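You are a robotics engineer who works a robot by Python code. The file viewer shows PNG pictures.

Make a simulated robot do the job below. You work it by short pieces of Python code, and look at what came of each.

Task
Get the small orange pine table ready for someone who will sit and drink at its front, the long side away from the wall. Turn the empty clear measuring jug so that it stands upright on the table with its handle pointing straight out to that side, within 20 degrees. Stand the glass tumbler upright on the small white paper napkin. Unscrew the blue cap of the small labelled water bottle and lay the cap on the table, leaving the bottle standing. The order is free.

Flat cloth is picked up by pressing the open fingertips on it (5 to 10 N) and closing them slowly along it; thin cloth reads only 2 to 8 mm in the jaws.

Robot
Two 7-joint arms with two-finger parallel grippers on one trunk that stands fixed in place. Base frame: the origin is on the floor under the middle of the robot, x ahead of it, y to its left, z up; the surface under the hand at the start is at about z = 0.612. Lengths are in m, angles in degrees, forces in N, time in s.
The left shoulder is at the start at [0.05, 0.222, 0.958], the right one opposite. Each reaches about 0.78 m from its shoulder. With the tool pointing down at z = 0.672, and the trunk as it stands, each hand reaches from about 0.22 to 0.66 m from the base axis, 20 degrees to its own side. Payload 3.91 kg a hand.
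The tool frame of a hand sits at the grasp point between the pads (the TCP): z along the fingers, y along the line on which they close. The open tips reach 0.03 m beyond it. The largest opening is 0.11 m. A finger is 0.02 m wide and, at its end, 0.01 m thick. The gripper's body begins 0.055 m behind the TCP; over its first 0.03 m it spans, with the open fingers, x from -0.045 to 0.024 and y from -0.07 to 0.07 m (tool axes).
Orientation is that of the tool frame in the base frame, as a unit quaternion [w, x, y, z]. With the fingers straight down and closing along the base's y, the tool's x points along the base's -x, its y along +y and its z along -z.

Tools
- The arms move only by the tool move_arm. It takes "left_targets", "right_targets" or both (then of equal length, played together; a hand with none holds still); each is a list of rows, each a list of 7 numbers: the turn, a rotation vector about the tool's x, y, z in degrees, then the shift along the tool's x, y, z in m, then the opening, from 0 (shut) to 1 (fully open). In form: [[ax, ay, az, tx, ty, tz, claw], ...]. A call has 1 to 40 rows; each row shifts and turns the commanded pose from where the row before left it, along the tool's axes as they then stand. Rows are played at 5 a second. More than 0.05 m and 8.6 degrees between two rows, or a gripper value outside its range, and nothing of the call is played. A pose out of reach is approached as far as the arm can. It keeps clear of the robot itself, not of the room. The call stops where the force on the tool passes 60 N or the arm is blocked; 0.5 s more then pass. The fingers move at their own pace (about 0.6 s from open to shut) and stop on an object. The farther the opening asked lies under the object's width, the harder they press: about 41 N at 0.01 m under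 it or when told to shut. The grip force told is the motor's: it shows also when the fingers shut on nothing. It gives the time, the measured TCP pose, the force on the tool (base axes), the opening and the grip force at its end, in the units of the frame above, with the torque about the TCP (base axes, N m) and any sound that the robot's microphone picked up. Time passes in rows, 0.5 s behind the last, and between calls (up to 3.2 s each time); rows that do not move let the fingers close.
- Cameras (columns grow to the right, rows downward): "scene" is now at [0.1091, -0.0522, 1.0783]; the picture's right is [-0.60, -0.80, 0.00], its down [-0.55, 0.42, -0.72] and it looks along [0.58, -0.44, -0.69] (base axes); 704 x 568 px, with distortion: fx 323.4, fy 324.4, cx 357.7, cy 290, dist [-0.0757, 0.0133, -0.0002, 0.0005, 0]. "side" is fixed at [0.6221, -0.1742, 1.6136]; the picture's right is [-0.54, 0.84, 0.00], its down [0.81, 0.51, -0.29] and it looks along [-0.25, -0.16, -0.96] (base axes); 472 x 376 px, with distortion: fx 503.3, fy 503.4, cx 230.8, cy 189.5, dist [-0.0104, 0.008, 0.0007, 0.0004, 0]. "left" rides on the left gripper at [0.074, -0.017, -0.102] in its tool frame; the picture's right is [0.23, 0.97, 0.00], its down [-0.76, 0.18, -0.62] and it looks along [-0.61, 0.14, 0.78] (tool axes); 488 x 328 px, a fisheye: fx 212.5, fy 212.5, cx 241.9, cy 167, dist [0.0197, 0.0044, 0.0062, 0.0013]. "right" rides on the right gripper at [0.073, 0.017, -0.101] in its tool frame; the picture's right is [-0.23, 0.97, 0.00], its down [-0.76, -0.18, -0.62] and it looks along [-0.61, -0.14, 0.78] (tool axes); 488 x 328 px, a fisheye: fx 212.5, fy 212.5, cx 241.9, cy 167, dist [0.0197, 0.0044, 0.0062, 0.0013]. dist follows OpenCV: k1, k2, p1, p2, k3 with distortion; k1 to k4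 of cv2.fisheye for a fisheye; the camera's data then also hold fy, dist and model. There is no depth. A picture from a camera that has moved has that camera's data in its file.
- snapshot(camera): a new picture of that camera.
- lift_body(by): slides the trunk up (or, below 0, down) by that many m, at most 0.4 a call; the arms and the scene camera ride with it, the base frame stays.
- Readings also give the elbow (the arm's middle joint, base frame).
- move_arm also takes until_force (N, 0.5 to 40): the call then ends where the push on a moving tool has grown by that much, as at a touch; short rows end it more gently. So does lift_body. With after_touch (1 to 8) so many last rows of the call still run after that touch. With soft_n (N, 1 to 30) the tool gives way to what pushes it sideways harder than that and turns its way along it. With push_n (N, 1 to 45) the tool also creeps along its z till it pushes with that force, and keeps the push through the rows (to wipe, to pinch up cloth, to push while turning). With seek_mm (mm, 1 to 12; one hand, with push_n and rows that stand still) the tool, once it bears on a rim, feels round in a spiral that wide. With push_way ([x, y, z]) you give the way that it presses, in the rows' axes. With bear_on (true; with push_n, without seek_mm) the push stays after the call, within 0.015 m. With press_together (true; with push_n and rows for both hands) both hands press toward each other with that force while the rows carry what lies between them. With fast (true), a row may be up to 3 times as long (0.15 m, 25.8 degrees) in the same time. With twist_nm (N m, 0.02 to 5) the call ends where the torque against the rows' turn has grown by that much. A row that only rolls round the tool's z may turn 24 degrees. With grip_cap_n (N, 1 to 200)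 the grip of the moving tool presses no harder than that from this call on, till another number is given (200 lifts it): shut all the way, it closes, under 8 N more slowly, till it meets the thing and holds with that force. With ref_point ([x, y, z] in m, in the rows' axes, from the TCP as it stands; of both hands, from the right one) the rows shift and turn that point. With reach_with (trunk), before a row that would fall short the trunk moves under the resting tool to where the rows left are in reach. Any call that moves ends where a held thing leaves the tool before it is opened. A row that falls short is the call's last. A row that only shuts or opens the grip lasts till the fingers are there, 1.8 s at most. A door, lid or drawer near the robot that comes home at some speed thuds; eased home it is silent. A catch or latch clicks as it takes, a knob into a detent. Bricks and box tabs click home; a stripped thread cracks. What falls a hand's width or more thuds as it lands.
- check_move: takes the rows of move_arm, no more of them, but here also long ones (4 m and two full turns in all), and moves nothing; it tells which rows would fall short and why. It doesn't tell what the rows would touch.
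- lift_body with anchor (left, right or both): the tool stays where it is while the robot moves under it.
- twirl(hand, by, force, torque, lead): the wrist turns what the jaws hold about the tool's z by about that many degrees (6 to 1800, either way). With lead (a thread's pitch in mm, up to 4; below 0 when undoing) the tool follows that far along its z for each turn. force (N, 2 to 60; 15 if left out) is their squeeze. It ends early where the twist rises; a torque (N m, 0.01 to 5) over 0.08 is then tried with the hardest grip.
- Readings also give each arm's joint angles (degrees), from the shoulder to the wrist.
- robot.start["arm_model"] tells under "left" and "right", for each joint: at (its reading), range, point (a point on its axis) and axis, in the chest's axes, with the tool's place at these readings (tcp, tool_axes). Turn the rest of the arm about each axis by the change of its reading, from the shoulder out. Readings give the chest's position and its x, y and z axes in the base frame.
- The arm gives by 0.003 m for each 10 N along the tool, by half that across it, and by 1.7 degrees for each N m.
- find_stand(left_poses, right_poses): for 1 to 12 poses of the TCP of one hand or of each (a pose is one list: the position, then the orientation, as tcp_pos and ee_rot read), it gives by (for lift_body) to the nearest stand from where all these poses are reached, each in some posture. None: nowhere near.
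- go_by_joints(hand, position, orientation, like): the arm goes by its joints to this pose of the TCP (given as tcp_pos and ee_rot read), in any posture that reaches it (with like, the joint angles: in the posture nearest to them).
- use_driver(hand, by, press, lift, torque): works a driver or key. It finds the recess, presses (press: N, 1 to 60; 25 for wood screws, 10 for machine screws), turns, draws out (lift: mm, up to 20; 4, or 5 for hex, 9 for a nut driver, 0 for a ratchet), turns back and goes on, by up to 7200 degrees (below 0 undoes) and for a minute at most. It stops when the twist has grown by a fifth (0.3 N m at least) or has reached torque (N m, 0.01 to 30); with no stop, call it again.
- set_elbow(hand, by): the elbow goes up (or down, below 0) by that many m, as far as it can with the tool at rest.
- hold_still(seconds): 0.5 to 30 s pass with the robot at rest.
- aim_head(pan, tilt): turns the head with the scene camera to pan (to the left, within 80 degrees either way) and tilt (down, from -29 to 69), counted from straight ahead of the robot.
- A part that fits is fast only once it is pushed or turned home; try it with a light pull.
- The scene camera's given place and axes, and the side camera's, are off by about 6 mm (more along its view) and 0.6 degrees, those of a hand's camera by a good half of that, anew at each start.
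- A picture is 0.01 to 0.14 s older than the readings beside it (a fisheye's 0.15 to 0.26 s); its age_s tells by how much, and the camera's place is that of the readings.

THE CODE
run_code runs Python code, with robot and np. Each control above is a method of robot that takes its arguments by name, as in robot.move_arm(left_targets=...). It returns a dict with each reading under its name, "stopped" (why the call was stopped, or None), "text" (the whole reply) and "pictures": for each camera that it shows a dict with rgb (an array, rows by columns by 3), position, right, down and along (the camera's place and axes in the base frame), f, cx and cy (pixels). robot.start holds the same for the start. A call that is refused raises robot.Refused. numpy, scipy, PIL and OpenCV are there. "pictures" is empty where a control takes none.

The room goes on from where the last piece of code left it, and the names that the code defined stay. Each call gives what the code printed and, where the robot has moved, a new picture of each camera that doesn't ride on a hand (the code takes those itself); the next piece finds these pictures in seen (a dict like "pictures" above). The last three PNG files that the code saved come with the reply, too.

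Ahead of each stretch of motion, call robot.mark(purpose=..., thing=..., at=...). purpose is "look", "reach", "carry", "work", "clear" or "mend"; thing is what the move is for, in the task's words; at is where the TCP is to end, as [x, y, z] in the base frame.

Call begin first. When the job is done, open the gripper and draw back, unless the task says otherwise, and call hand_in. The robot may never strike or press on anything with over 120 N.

Request:
begin()

```text
The code runs in /workdir/runs/start0.
time_s: 0.0
left_tcp_pos: [0.403, -0.0333, 0.9924]
left_ee_rot: [0.0, -0.001, 1.0, 0.0]
left_contact_force: [-0.8, -0.9, 0.3]
left_ft_torque: [-0.04, 0.01, 0.01]
left_opening: 0.1099
left_finger_force: 0.0
left_joint angles: [107.9, 2.2, -68.8, 74.5, 102.8, -115.2, 78.6]
left_elbow: [0.3332, 0.2135, 1.0581]
right_tcp_pos: [0.3079, -0.3718, 0.9771]
right_ee_rot: [0.0, -0.001, 1.0, 0.001]
right_contact_force: [0.0, -0.3, 0.4]
right_ft_torque: [-0.01, -0.01, 0.01]
right_opening: 0.11
right_finger_force: 0.0
right_joint angles: [2.6, 112.1, 25.1, 111.0, -58.2, 105.7, -150.0]
right_elbow: [0.065, -0.4932, 1.0801]
trunk travel left (down, up): [-0.2, 0.282]
chest position: [-0.0009, 0.0003, 0.9581]
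chest axes: [[1.0, 0.0, 0.0], [0.0, 1.0, 0.0], [0.0, 0.0, 1.0]]
head pan, tilt: [-37.1, 43.7]
at 0 s; pictures: scene, side
```

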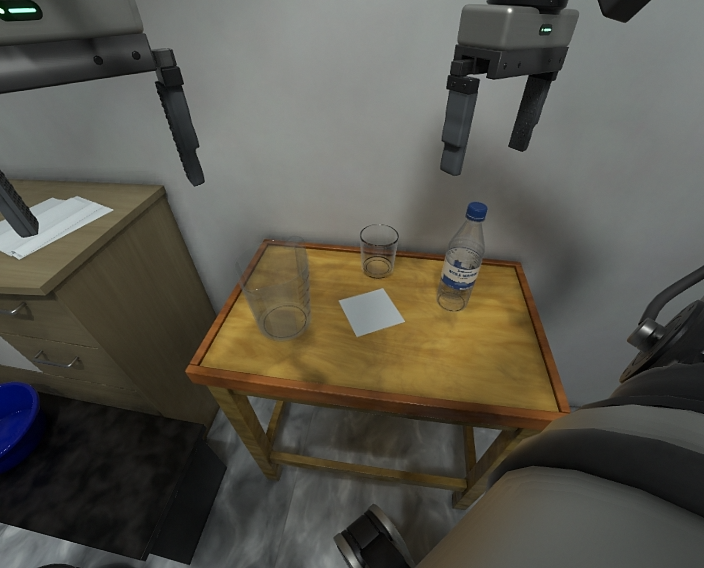

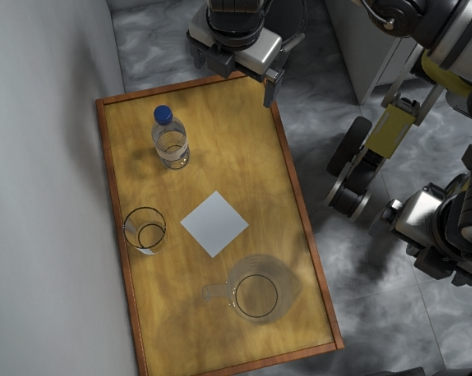

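```python
import cv2, json
from PIL import Image
print(robot.start.keys())
for k,v in robot.start['pictures'].items():
    print(k, {a:(b if a!='rgb' else b.shape) for a,b in v.items()})
print(robot.start['arm_model'])
P0=robot.start['pictures']
def save(img,name,box=None,s=1):
    if box: img=img[box[1]:box[3],box[0]:box[2]]
    im=cv2.resize(img,None,fx=s,fy=s,interpolation=cv2.INTER_CUBIC)
    Image.fromarray(im).save(name)
save(P0['scene']['rgb'],'a.png',(170,170,590,440),3)
save(P0['side']['rgb'],'b.png',(70,50,370,376),4)
L=robot.snapshot(camera='left'); R=robot.snapshot(camera='right')
print(L.keys())
print(L['text'])
```

```text
dict_keys(['stopped', 'text', 'time_s', 'left_tcp_pos', 'left_ee_rot', 'left_contact_force', 'left_ft_torque', 'left_opening', 'left_finger_force', 'left_joint angles', 'left_elbow', 'right_tcp_pos', 'right_ee_rot', 'right_contact_force', 'right_ft_torque', 'right_opening', 'right_finger_force', 'right_joint angles', 'right_elbow', 'trunk travel left (down, up)', 'chest position', 'chest axes', 'head pan, tilt', 'pictures', 'arm_model'])
scene {'position': array([ 0.1091, -0.0522,  1.0783]), 'right': array([-0.6031, -0.7977,  0.    ]), 'down': array([-0.5515,  0.417 , -0.7225]), 'along': array([ 0.5763, -0.4357, -0.6914]), 'f': 323.4, 'cx': 357.7, 'cy': 290.0, 'fy': 324.4, 'dist': array([-0.0757,  0.0133, -0.0002,  0.0005,  0.    ]), 'model': 'radial', 'age_s': 0.034, 'rgb': (568, 704, 3)}
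right {'position': array([ 0.2365, -0.3558,  1.0788]), 'right': array([2.265e-01, 9.740e-01, 3.000e-04]), 'down': array([ 0.7613, -0.1773,  0.6237]), 'along': array([ 0.6075, -0.141 , -0.7817]), 'f': 212.5, 'cx': 241.9, 'cy': 167.0, 'fy': 212.5, 'dist': array([0.0197, 0.0044, 0.0062, 0.0013]), 'model': 'fisheye', 'age_s': 0.163, 'rgb': (328, 488, 3)}
left {'position': array([ 0.329 , -0.0518,  1.0947]), 'right': array([-2.278e-01,  9.737e-01, -4.000e-04]), 'down': array([0.7618, 0.1784, 0.6228]), 'along': array([ 0.6064,  0.1415, -0.7825]), 'f': 212.5, 'cx': 241.9, 'cy': 167.0, 'fy': 212.5, 'dist': array([0.0197, 0.0044, 0.0062, 0.0013]), 'model': 'fisheye', 'age_s': 0.219, 'rgb': (328, 488, 3)}
side {'position': array([ 0.6221, -0.1742,  1.6136]), 'right': array([-0.5376,  0.8432,  0.    ]), 'down': array([ 0.8065,  0.5142, -0.2919]), 'along': array([-0.2461, -0.1569, -0.9564]), 'f': 503.3, 'cx': 230.8, 'cy': 189.5, 'fy': 503.4, 'dist': array([-0.0104,  0.008 ,  0.0007,  0.0004,  0.    ]), 'model': 'radial', 'age_s': 0.049, 'rgb': (376, 472, 3)}
{'left': {'at': [107.9, 2.23, -68.75, 74.46, 102.81, -115.17, 78.55], 'range': [[-66.0, 170.0], [-23.0, 147.0], [-147.0, 147.0], [2.0, 144.0], [-164.0, 164.0], [-115.0, 115.0], [-172.0, 172.0]], 'point': [[0.05, 0.1578, 0.0], [0.05, 0.2222, 0.0], [0.1349, 0.2257, 0.0274], [0.3314, 0.2152, 0.0985], [0.3668, 0.1392, 0.1417], [0.4022, -0.0345, 0.225], [0.4022, -0.0345, 0.17]], 'axis': [[0.0, -1.0, 0.0], [-0.3073, 0.0, 0.9516], [-0.9509, -0.0388, -0.3071], [0.2998, -0.3621, -0.8826], [-0.1807, 0.8869, -0.4252], [-0.9799, -0.1996, 0.0002], [0.0002, 0.0, 1.0]], 'slides': [False, False, False, False, False, False, False], 'tcp': [0.4022, -0.0345, 0.035], 'tool_axes': [[-1.0, -0.0011, 0.0002], [-0.0011, 1.0, 0.0], [-0.0002, 0.0, -1.0]]},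 'right': {'at': [2.59, 112.12, 25.12, 111.02, -58.24, 105.66, -150.02], 'range': [[-66.0, 170.0], [-23.0, 147.0], [-147.0, 147.0], [2.0, 144.0], [-164.0, 164.0], [-115.0, 115.0], [-172.0, 172.0]], 'point': [[0.05, -0.1578, 0.0], [0.05, -0.2222, 0.0], [0.0485, -0.3049, 0.0336], [0.0627, -0.4947, 0.1206], [0.1455, -0.4665, 0.1557], [0.3089, -0.3722, 0.2085], [0.3089, -0.3722, 0.1535]], 'axis': [[0.0, -1.0, 0.0], [-0.999, 0.0, -0.0453], [-0.0171, -0.9264, 0.3762], [-0.462, 0.341, 0.8187], [0.8339, 0.4814, 0.27], [-0.5, 0.866, 0.0], [0.0, 0.0, -1.0]], 'slides': [False, False, False, False, False, False, False], 'tcp': [0.3088, -0.3722, 0.0185], 'tool_axes': [[-1.0, -0.0003, 0.0], [-0.0003, 1.0, 0.0], [0.0, 0.0, -1.0]]}}
dict_keys(['stopped', 'text', 'taken', 'pictures'])
taken
at 0 s; pictures: a.png, b.png
```

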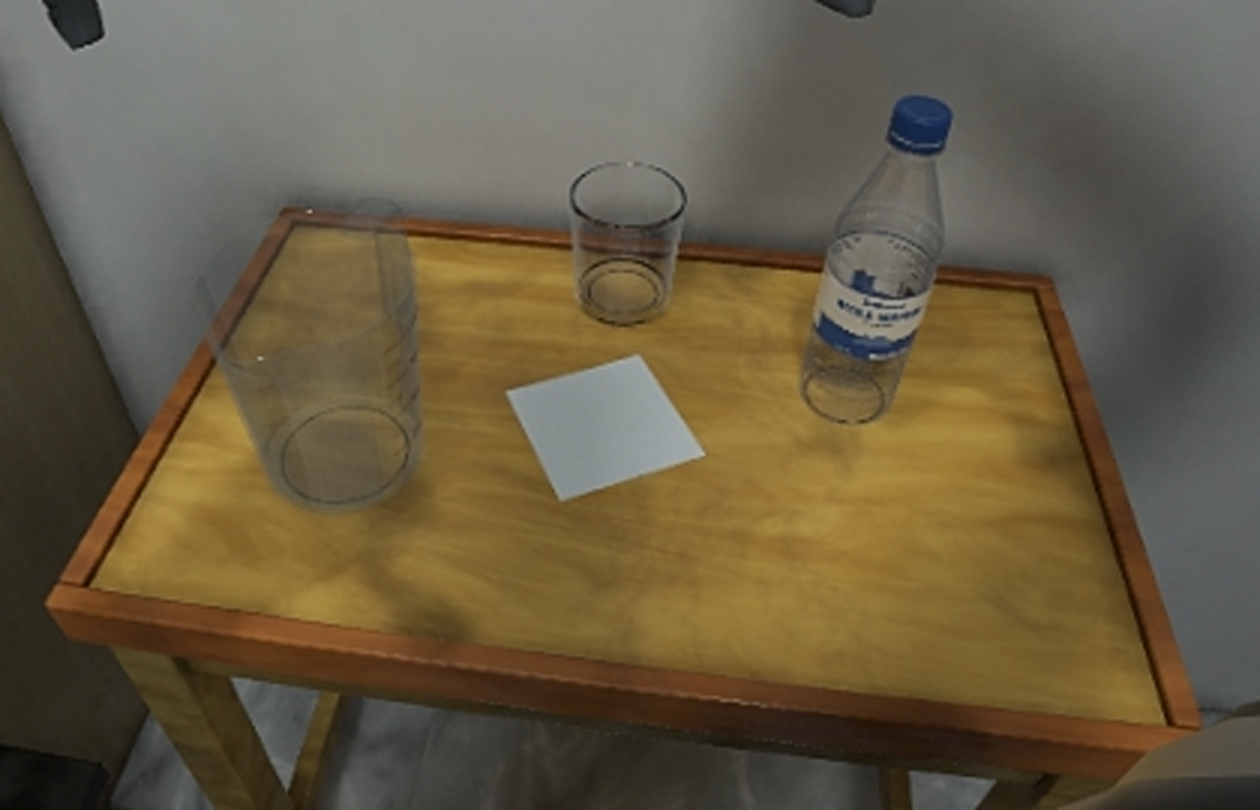

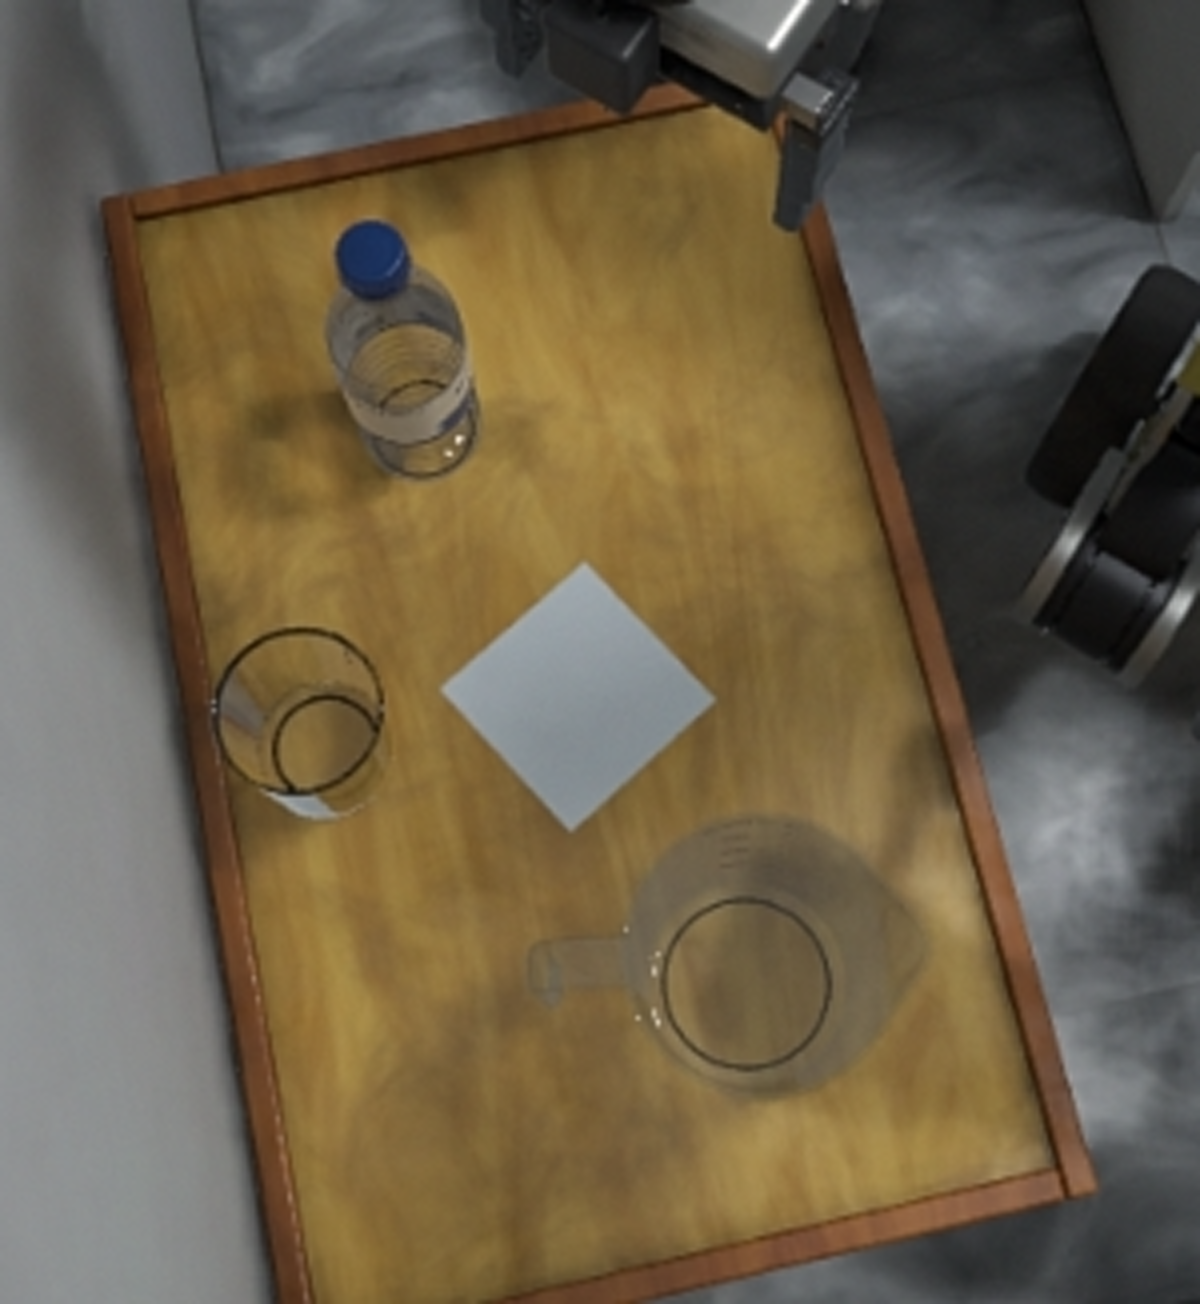

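```python
save(L['pictures']['left']['rgb'],'a.png',None,2.5)
save(R['pictures']['right']['rgb'],'b.png',None,2.5)
from scipy.spatial.transform import Rotation as Rot
def Kof(c): return np.array([[c['f'],0,c['cx']],[0,c.get('fy',c['f']),c['cy']],[0,0,1.]])
def Rc(c): return np.array([c['right'],c['down'],c['along']])
def ray(c,u,v):
    p=np.array([[[u,v]]],float)
    if c['model']=='fisheye': q=cv2.fisheye.undistortPoints(p,Kof(c),np.array(c['dist'],float))
    else: q=cv2.undistortPoints(p,Kof(c),np.array(c['dist'],float))
    d=Rc(c).T@np.array([q[0,0,0],q[0,0,1],1]); return d/np.linalg.norm(d)
def hit(c,u,v,z):
    d=ray(c,u,v); return c['position']+d*(z-c['position'][2])/d[2]
def proj(c,P):
    P=np.atleast_2d(np.array(P,float)); X=(P-c['position'])@Rc(c).T
    if c['model']=='fisheye':
        r=np.hypot(X[:,0],X[:,1])+1e-12; th=np.arctan2(r,X[:,2]); k=c['dist']
        td=th*(1+k[0]*th**2+k[1]*th**4+k[2]*th**6+k[3]*th**8)
        return np.stack([c['f']*td*X[:,0]/r+c['cx'],c['fy']*td*X[:,1]/r+c['cy']],1)
    return cv2.projectPoints(X.reshape(-1,1,3),np.zeros(3),np.zeros(3),Kof(c),np.array(c['dist'],float))[0].reshape(-1,2)
def tri(obs):
    A=np.zeros((3,3));b=np.zeros(3)
    for c,u,v in obs:
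        d=ray(c,u,v);M=np.eye(3)-np.outer(d,d);A+=M;b+=M@c['position']
    p=np.linalg.solve(A,b)
    return p,[np.linalg.norm(np.cross(p-c['position'],ray(c,u,v))).round(4) for c,u,v in obs]
np.set_printoptions(precision=4,suppress=True,linewidth=150)
S=P0['scene'];D=P0['side']
sc=lambda x,y:(S,170+(x+.5)/3-.5,170+(y+.5)/3-.5)
sd=lambda x,y:(D,70+(x+.5)/4-.5,50+(y+.5)/4-.5)
for n,a,b in [('nap1',(507,392),(571,831)),('nap2',(639,354),(441,690)),('nap3',(705,455),(585,561)),('nap4',(561,501),(716,699)),
  ('cap',(922,111),(371,251)),('botbase',(843,394),(423,427)),('glassrim',(628,194),(299,710)),('glassbase',(623,290),(329,748)),('jugbase',(346,455),(747,984)),
  ('tFL',(47,600),(1097,1193)),('tBR',(1052,277),(103,198))]:
    print(n,*tri([sc(*a),sd(*b)]))
```

```text
nap1 [ 0.5019 -0.2968  0.607 ] [np.float64(0.0031), np.float64(0.0031)]
nap2 [ 0.4766 -0.3927  0.6069] [np.float64(0.0031), np.float64(0.0031)]
nap3 [ 0.3793 -0.367   0.6066] [np.float64(0.002), np.float64(0.002)]
nap4 [ 0.4053 -0.2707  0.607 ] [np.float64(0.0025), np.float64(0.0025)]
cap [ 0.3625 -0.4807  0.8208] [np.float64(0.0021), np.float64(0.0021)]
botbase [ 0.3627 -0.4809  0.6054] [np.float64(0.0018), np.float64(0.0018)]
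glassrim [ 0.5329 -0.4237  0.6983] [np.float64(0.0035), np.float64(0.0035)]
glassbase [ 0.5324 -0.4229  0.6132] [np.float64(0.0039), np.float64(0.0039)]
jugbase [ 0.5189 -0.1827  0.6056] [np.float64(0.003), np.float64(0.003)]
tFL [0.5145 0.0072 0.6176] [np.float64(0.0033), np.float64(0.0033)]
tBR [ 0.3461 -0.7063  0.6095] [np.float64(0.0031), np.float64(0.0031)]
at 0 s; pictures: a.png, b.png
```

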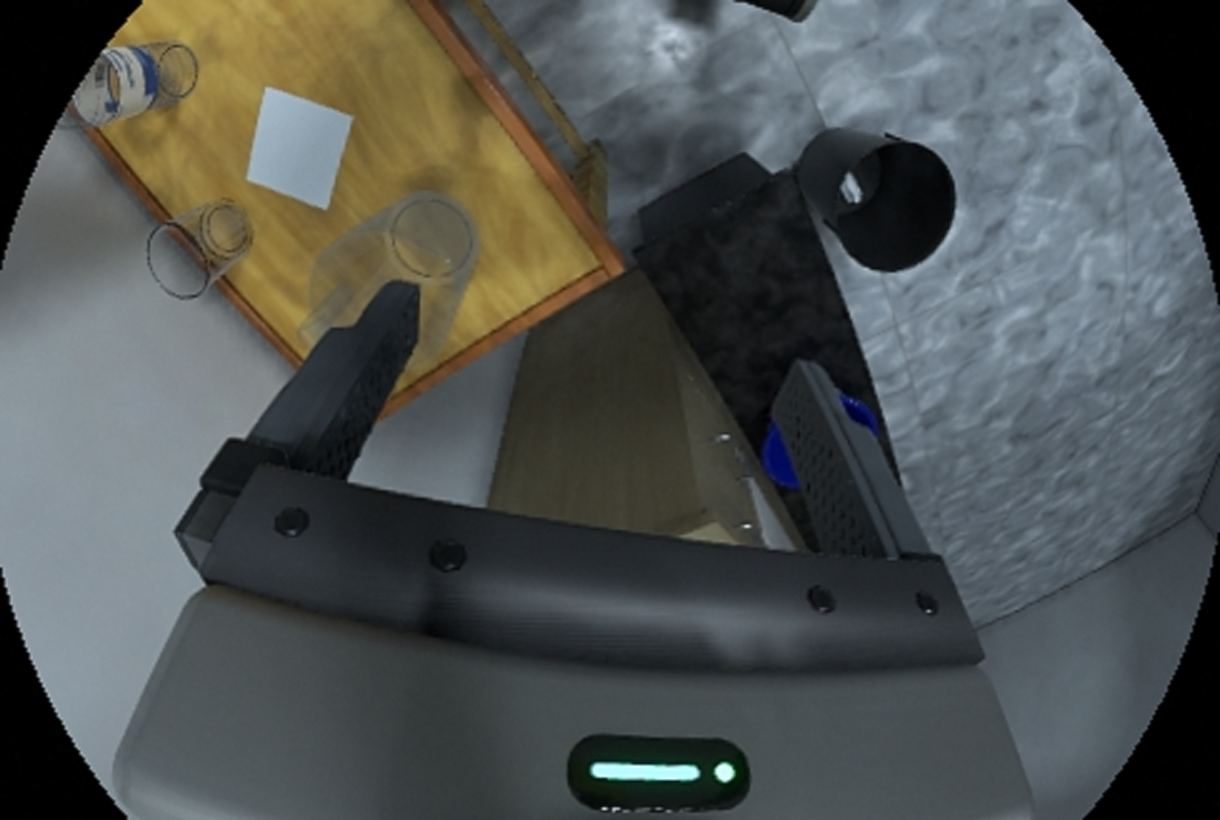

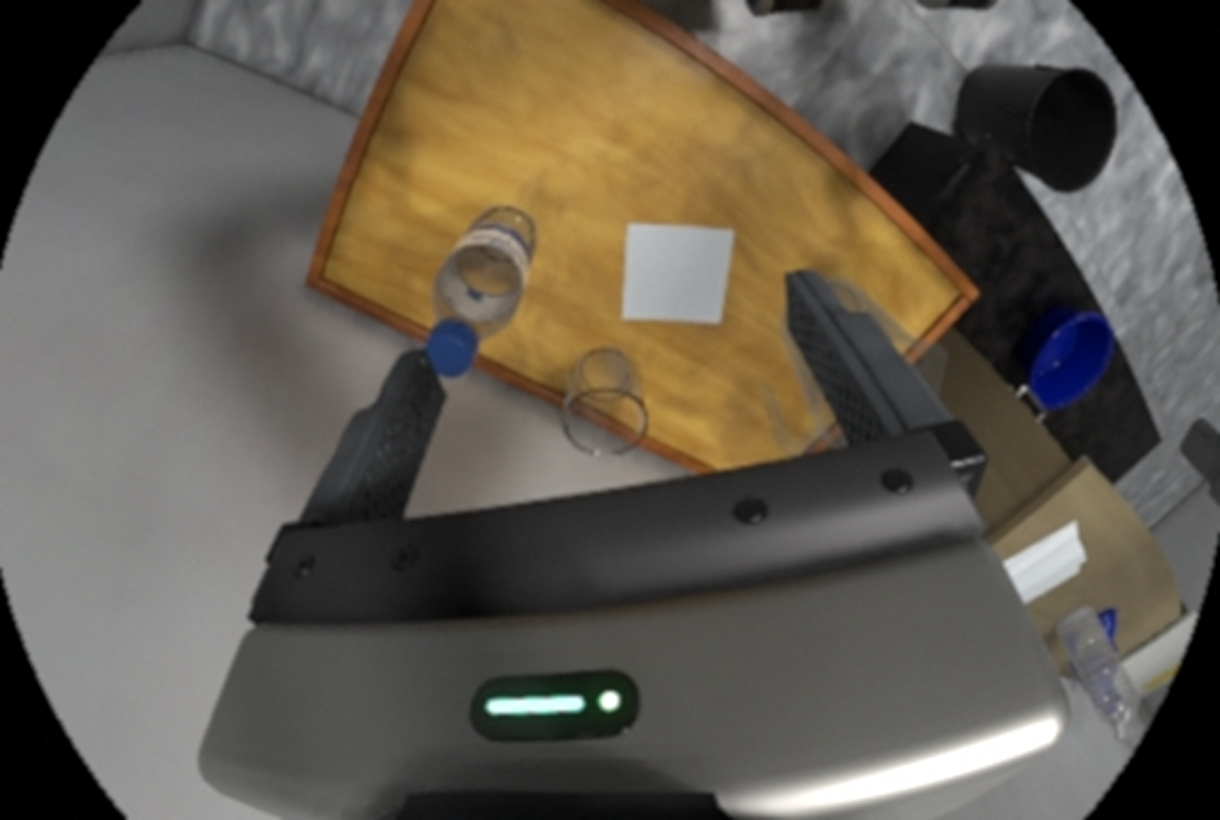

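```python
CL=L['pictures']['left'];CR=R['pictures']['right']
cams={'S':S,'D':D,'L':CL,'R':CR}
def napcorners(c,guess):
    img=c['rgb'].astype(float)
    # blue minus red as feature
    f=img[...,2]
    from scipy.ndimage import map_coordinates
    g=np.array(guess,float);lines=[]
    cen=g.mean(0)
    for i in range(4):
        a,b=g[i],g[(i+1)%4];t=(b-a)/np.linalg.norm(b-a);n=np.array([t[1],-t[0]])
        if n@(a-cen)<0:n=-n
        pts=[]
        for s in np.linspace(.2,.8,13):
            p=a+(b-a)*s;ds=np.linspace(-4,4,81)
            v=map_coordinates(f,[(p[1]+ds*n[1]),(p[0]+ds*n[0])],order=1)
            m=(v[:10].mean()+v[-10:].mean())/2
            k=np.where(v<m)[0][0]
            d=ds[k-1]+(v[k-1]-m)/(v[k-1]-v[k])*0.1
            pts.append(p+d*n)
        pts=np.array(pts);m=pts.mean(0);u=np.linalg.svd(pts-m)[2][0];lines.append((m,u))
    out=[]
    for i in range(4):
        (m1,u1),(m2,u2)=lines[i-1],lines[i]
        s=np.linalg.solve(np.array([u1,-u2]).T,m2-m1);out.append(m1+s[0]*u1)
    return np.array(out)
nap=np.array([[0.5019,-0.2968,0.607],[0.4766,-0.3927,0.6069],[0.3793,-0.367,0.6066],[0.4053,-0.2707,0.607]])
h=lambda x,y:((x+.5)/2.5-.5,(y+.5)/2.5-.5)
G={'S':[sc(*p)[1:] for p in [(507,392),(639,354),(705,455),(561,501)]],'D':[sd(*p)[1:] for p in [(571,831),(441,690),(585,561),(716,699)]],
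 'L':[h(327,210),h(246,178),h(266,87),h(353,117)],'R':[h(722,324),h(622,319),h(627,223),h(734,229)]}
NC={}
for k,c in cams.items():
    NC[k]=napcorners(c,G[k]);print(k,NC[k],'\n',np.array([hit(c,*p,0.612) for p in NC[k]]))
save(CL['rgb'],'a.png',(10,0,270,180),5)
save(CR['rgb'],'b.png',(110,60,400,200),4.5)
```

```text
S [[337.9095 300.1455]
 [382.7345 287.7491]
 [404.9176 321.1963]
 [356.1611 336.6407]] 
 [[ 0.4983 -0.2963  0.612 ]
 [ 0.4715 -0.3921  0.612 ]
 [ 0.3756 -0.366   0.612 ]
 [ 0.4021 -0.2702  0.612 ]]
D [[212.2361 257.6486]
 [179.2588 221.7525]
 [215.6332 189.9051]
 [248.7033 224.3919]] 
 [[ 0.5043 -0.2933  0.612 ]
 [ 0.4789 -0.3902  0.612 ]
 [ 0.3821 -0.3646  0.612 ]
 [ 0.4074 -0.2678  0.612 ]]
L [[130.0964  83.7892]
 [ 97.7691  71.2073]
 [105.5153  33.6717]
 [140.8338  45.8539]] 
 [[ 0.5102 -0.2933  0.612 ]
 [ 0.4846 -0.3901  0.612 ]
 [ 0.3881 -0.3654  0.612 ]
 [ 0.413  -0.2681  0.612 ]]
R [[287.7113 128.9217]
 [248.1423 126.8981]
 [250.3638  88.4797]
 [293.6657  91.09  ]] 
 [[ 0.5061 -0.3001  0.612 ]
 [ 0.4795 -0.3963  0.612 ]
 [ 0.3839 -0.3704  0.612 ]
 [ 0.4094 -0.274   0.612 ]]
at 0 s; pictures: a.png, b.png
```

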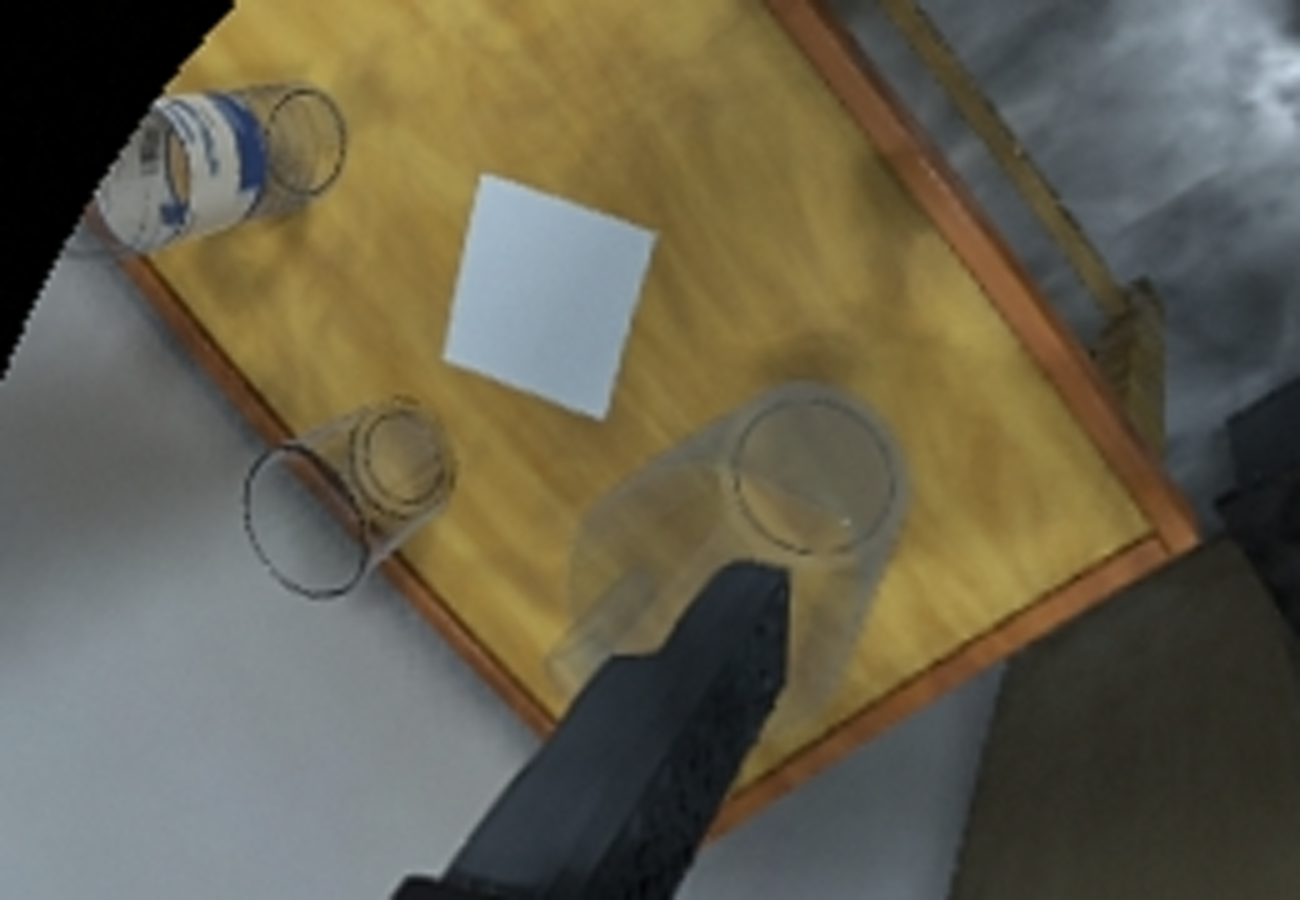

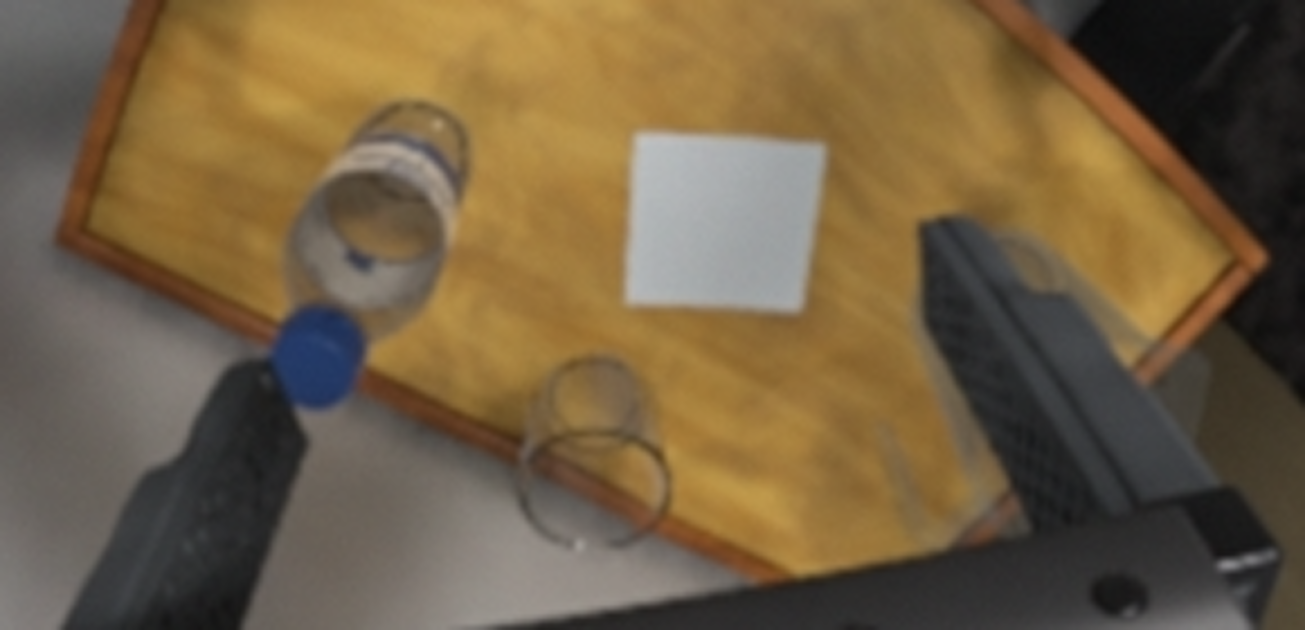

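```python
from scipy.optimize import least_squares
l5=lambda x,y:(10+(x+.5)/5-.5,(y+.5)/5-.5)
r45=lambda x,y:(110+(x+.5)/4.5-.5,60+(y+.5)/4.5-.5)
s_=lambda x,y:sc(x,y)[1:]; d_=lambda x,y:sd(x,y)[1:]
OBS={}
for i in range(4): OBS['nap%d'%i]={k:(tuple(NC[k][i]),.3) for k in cams}
OBS['cap']={'S':(s_(922,111),.6),'D':(d_(371,251),.6),'R':(r45(316,364),.8)}
OBS['bb']={'S':(s_(843,394),.7),'D':(d_(423,427),.7),'L':(l5(305,141),.7)}
OBS['gr']={'S':(s_(628,194),.5),'D':(d_(299,710),.5),'L':(l5(306,521),.7),'R':(r45(594,489),.7)}
OBS['jb']={'S':(s_(346,455),.5),'D':(d_(747,984),.5),'L':(l5(814,476),.5)}
OBS['FL']={'S':(s_(47,602),.8),'D':(d_(1097,1193),.8),'L':(l5(1199,541),.8),'R':(r45(1269,260),.8)}
OBS['BR']={'S':(s_(1052,277),.8),'D':(d_(103,198),.8),'R':(r45(55,241),.8)}
OBS['FR']={'S':(s_(1200,728),.8)}
OBS['BL']={'S':(s_(283,208),.8)}
del OBS['FR'],OBS['BL']
def adj(c,p):
    c2=dict(c);Rm=Rot.from_rotvec(p[3:]).as_matrix()
    c2['position']=c['position']+p[:3]
    for a in('right','down','along'):c2[a]=Rm@c[a]
    return c2
names=list(OBS);ck=list(cams)
X0=np.array([tri([(cams[k],*o[0]) for k,o in OBS[n].items()])[0] for n in names])
def res(x):
    cs={k:adj(cams[k],x[6*i:6*i+6]) for i,k in enumerate(ck)};X=x[24:].reshape(-1,3);r=[]
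    for i,k in enumerate(ck):
        f=1 if k in'SD' else .55
        r+=list(x[6*i:6*i+3]/(.004*f))+list(x[6*i+3:6*i+6]/np.radians(.4*f))
    for j,n in enumerate(names):
        for k,(uv,s) in OBS[n].items(): r+=list((proj(cs[k],X[j])[0]-uv)/s)
    r+=list((X[1:4,2]-X[0,2])/.0003)
    return np.array(r)
sol=least_squares(res,np.r_[np.zeros(24),X0.ravel()])
x=sol.x;print(sol.cost)
CC={k:adj(cams[k],x[6*i:6*i+6]) for i,k in enumerate(ck)}
DP={k:x[6*i:6*i+6].copy() for i,k in enumerate(ck)}
for k in ck:print(k,DP[k][:3],np.degrees(DP[k][3:]))
PT=dict(zip(names,x[24:].reshape(-1,3)))
for n in names:print(n,PT[n])
z=PT['FL'][2]
FR=hit(CC['S'],*s_(1200,728),z);BL=hit(CC['S'],*s_(283,208),z);print(FR,BL)
for a,b in[(PT['FL'],FR),(BL,PT['BR']),(BL,PT['FL']),(PT['BR'],FR)]:
    d=b-a;print(np.linalg.norm(d),np.degrees(np.arctan2(d[1],d[0])))
def enh(img,box,s):
    im=img[box[1]:box[3],box[0]:box[2]].astype(float)
    lo,hi=np.percentile(im,1,axis=(0,1)),np.percentile(im,99.5,axis=(0,1))
    im=np.clip((im-lo)/(hi-lo),0,1)*255
    return cv2.resize(im.astype(np.uint8),None,fx=s,fy=s,interpolation=cv2.INTER_CUBIC)
Image.fromarray(enh(S['rgb'],(220,220,330,350),9)).save('a.png')
Image.fromarray(enh(D['rgb'],(190,240,315,335),10)).save('b.png')
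Image.fromarray(enh(S['rgb'],(420,190,510,320),9)).save('c.png')
```

```text
9.071236967552213
S [ 0.0032  0.0001 -0.0009] [-0.0263  0.0192  0.516 ]
D [0.0013 0.0001 0.0009] [-0.1935 -0.3385 -0.1206]
L [-0.0008 -0.0004 -0.0014] [ 0.0715  0.0467 -0.2533]
R [-0.0006  0.0003  0.0014] [0.0317 0.0403 0.1613]
nap0 [ 0.5106 -0.2975  0.6028]
nap1 [ 0.4843 -0.3955  0.6027]
nap2 [ 0.3865 -0.3696  0.6027]
nap3 [ 0.4123 -0.2714  0.6028]
cap [ 0.3691 -0.4807  0.8202]
bb [ 0.3701 -0.4827  0.6023]
gr [ 0.5403 -0.4249  0.6949]
jb [ 0.5264 -0.183   0.6001]
FL [0.5211 0.0092 0.6095]
BR [ 0.3542 -0.7068  0.6092]
[ 0.0903 -0.4444  0.6095] [ 0.7953 -0.264   0.6095]
0.6256051140177128 -133.52620989636802
0.6249913713901654 -134.88592528595112
0.38707970526371877 135.0938644704541
0.37223471857560475 135.1604202810027
at 0 s; pictures: a.png, b.png, c.png
```

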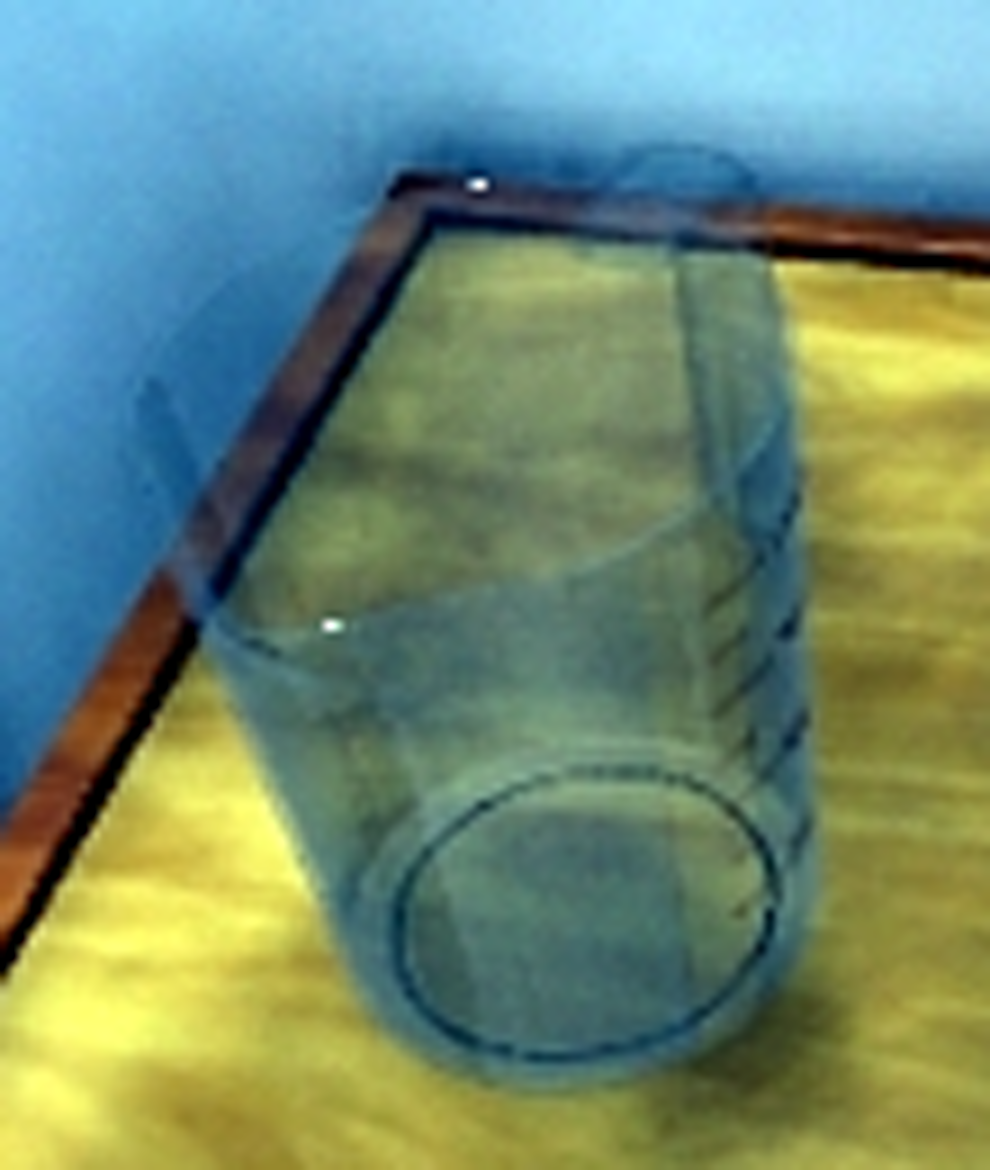

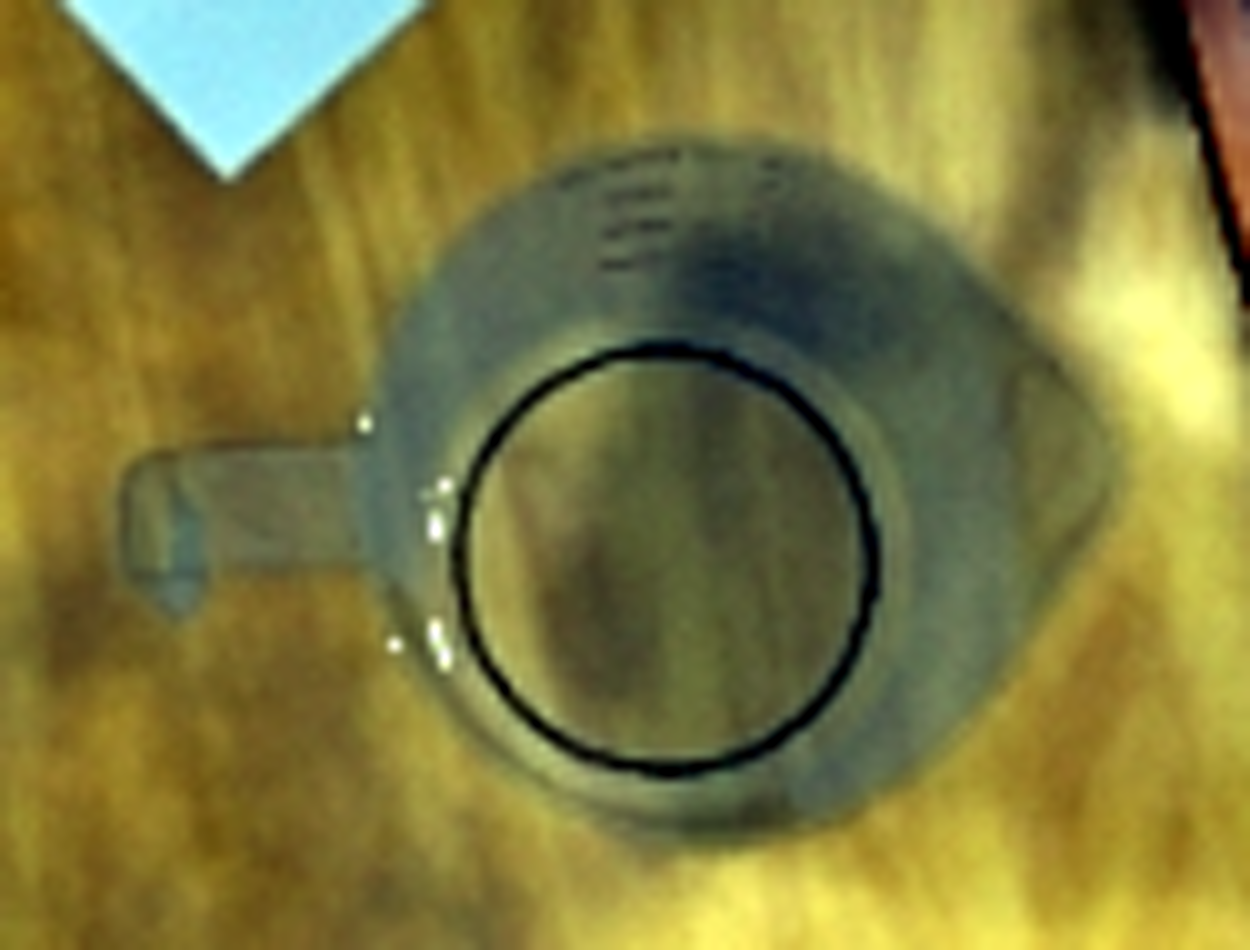

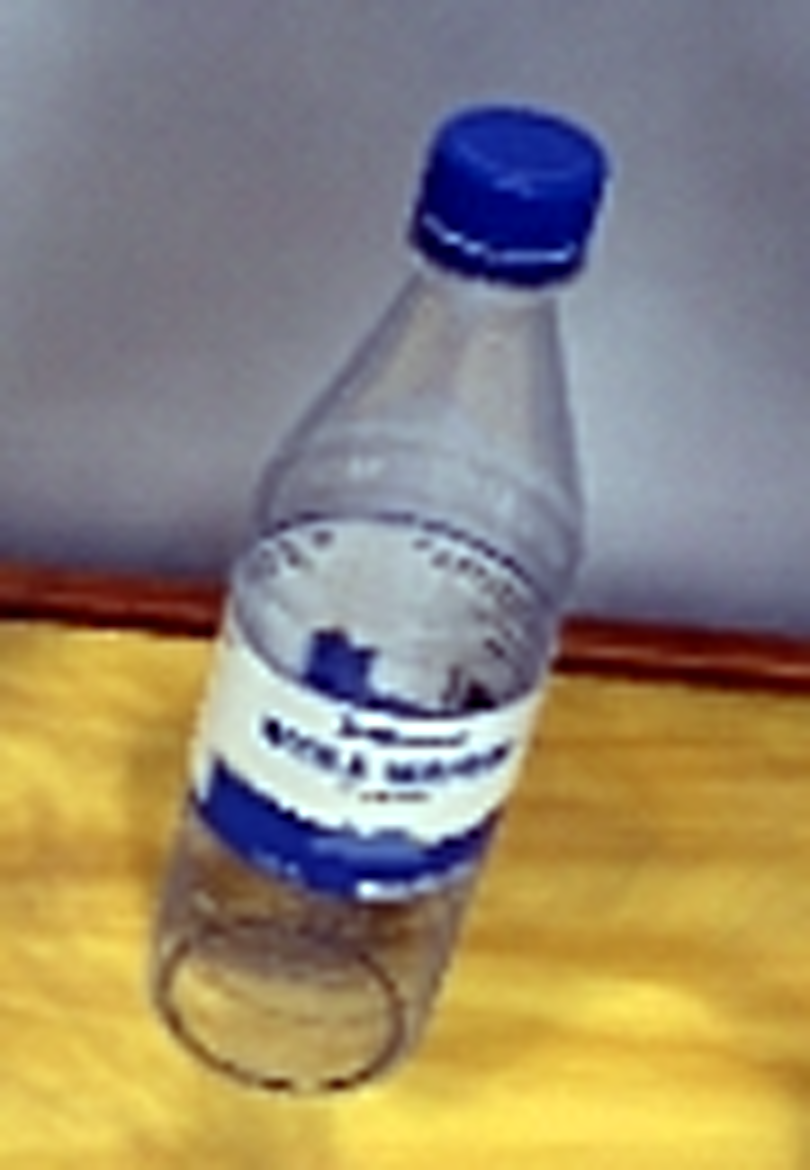

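```python
from PIL import ImageDraw
e9=lambda x,y:(220+(x+.5)/9-.5,220+(y+.5)/9-.5)
e10=lambda x,y:(190+(x+.5)/10-.5,240+(y+.5)/10-.5)
print('spout',tri([(CC['S'],*e9(262,645)),(CC['D'],*e10(1120,470))]))
print('hend',tri([(CC['S'],*e9(700,150)),(CC['D'],*e10(122,510))]))
for zz in (0.74,0.75,0.76):
    pts=np.array([hit(CC['D'],*e10(*p),zz) for p in [(700,135),(500,190),(380,345),(357,490),(400,650),(520,780),(730,842),(900,780),(850,165)]])
    A=np.c_[2*pts[:,:2],np.ones(len(pts))];s=np.linalg.lstsq(A,(pts[:,:2]**2).sum(1),rcond=None)[0]
    print(zz,s[:2],np.sqrt(s[2]+s[0]**2+s[1]**2))
    a=hit(CC['D'],*e10(122,512),zz);b=hit(CC['D'],*e10(1120,470),zz);print(' dir',np.degrees(np.arctan2(*(a-b)[[1,0]])),a,b, np.linalg.norm(hit(CC['D'],*e10(270,442),zz)-hit(CC['D'],*e10(274,570),zz)))
def circ(c,r,z,n=72):
    t=np.linspace(0,2*np.pi,n);return np.c_[c[0]+r*np.cos(t),c[1]+r*np.sin(t),np.full(n,z)]
def overlay(c,img,box,s,curves,name,en=True):
    im=Image.fromarray(enh(img,box,s) if en else cv2.resize(img[box[1]:box[3],box[0]:box[2]],None,fx=s,fy=s,interpolation=cv2.INTER_CUBIC));d=ImageDraw.Draw(im)
    for cv in curves:
        for u,v in proj(c,cv):
            X=(u-box[0]+.5)*s-.5;Y=(v-box[1]+.5)*s-.5;d.ellipse([X-1.2,Y-1.2,X+1.2,Y+1.2],fill=(255,0,0))
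    if name: im.save(name)
    return im
J=PT['jb'];Gc=PT['gr'];B=np.array([0.3695,-0.4815])
cur=[circ(J,.060,.755),circ(J,.049,.603),circ(Gc,.040,.695),circ(Gc,.034,.603),circ(B,.0155,.820),circ(B,.0155,.804),circ(B,.032,.735),circ(B,.031,.715),circ(B,.031,.67),circ(B,.031,.61)]
overlay(CC['S'],S['rgb'],(220,190,500,350),5,cur,'a.png')
overlay(CC['D'],D['rgb'],(110,95,320,335),5,cur,'b.png')
```

```text
spout (array([ 0.4859, -0.1257,  0.7453]), [np.float64(0.0011), np.float64(0.0011)])
hend (array([ 0.583 , -0.2637,  0.7343]), [np.float64(0.0021), np.float64(0.0021)])
0.74 [ 0.5246 -0.1838] 0.05981661023311395
 dir -55.25600280951423 [ 0.5828 -0.265   0.74  ] [ 0.4853 -0.1243  0.74  ] 0.02160896066433392
0.75 [ 0.5257 -0.1837] 0.059132594360488365
 dir -55.25600280951421 [ 0.5833 -0.2639  0.75  ] [ 0.4869 -0.1249  0.75  ] 0.021361857526464093
0.76 [ 0.5268 -0.1836] 0.058448578487864306
 dir -55.256002809514214 [ 0.5838 -0.2629  0.76  ] [ 0.4885 -0.1255  0.76  ] 0.021114754388594323
at 0 s; pictures: a.png, b.png
```

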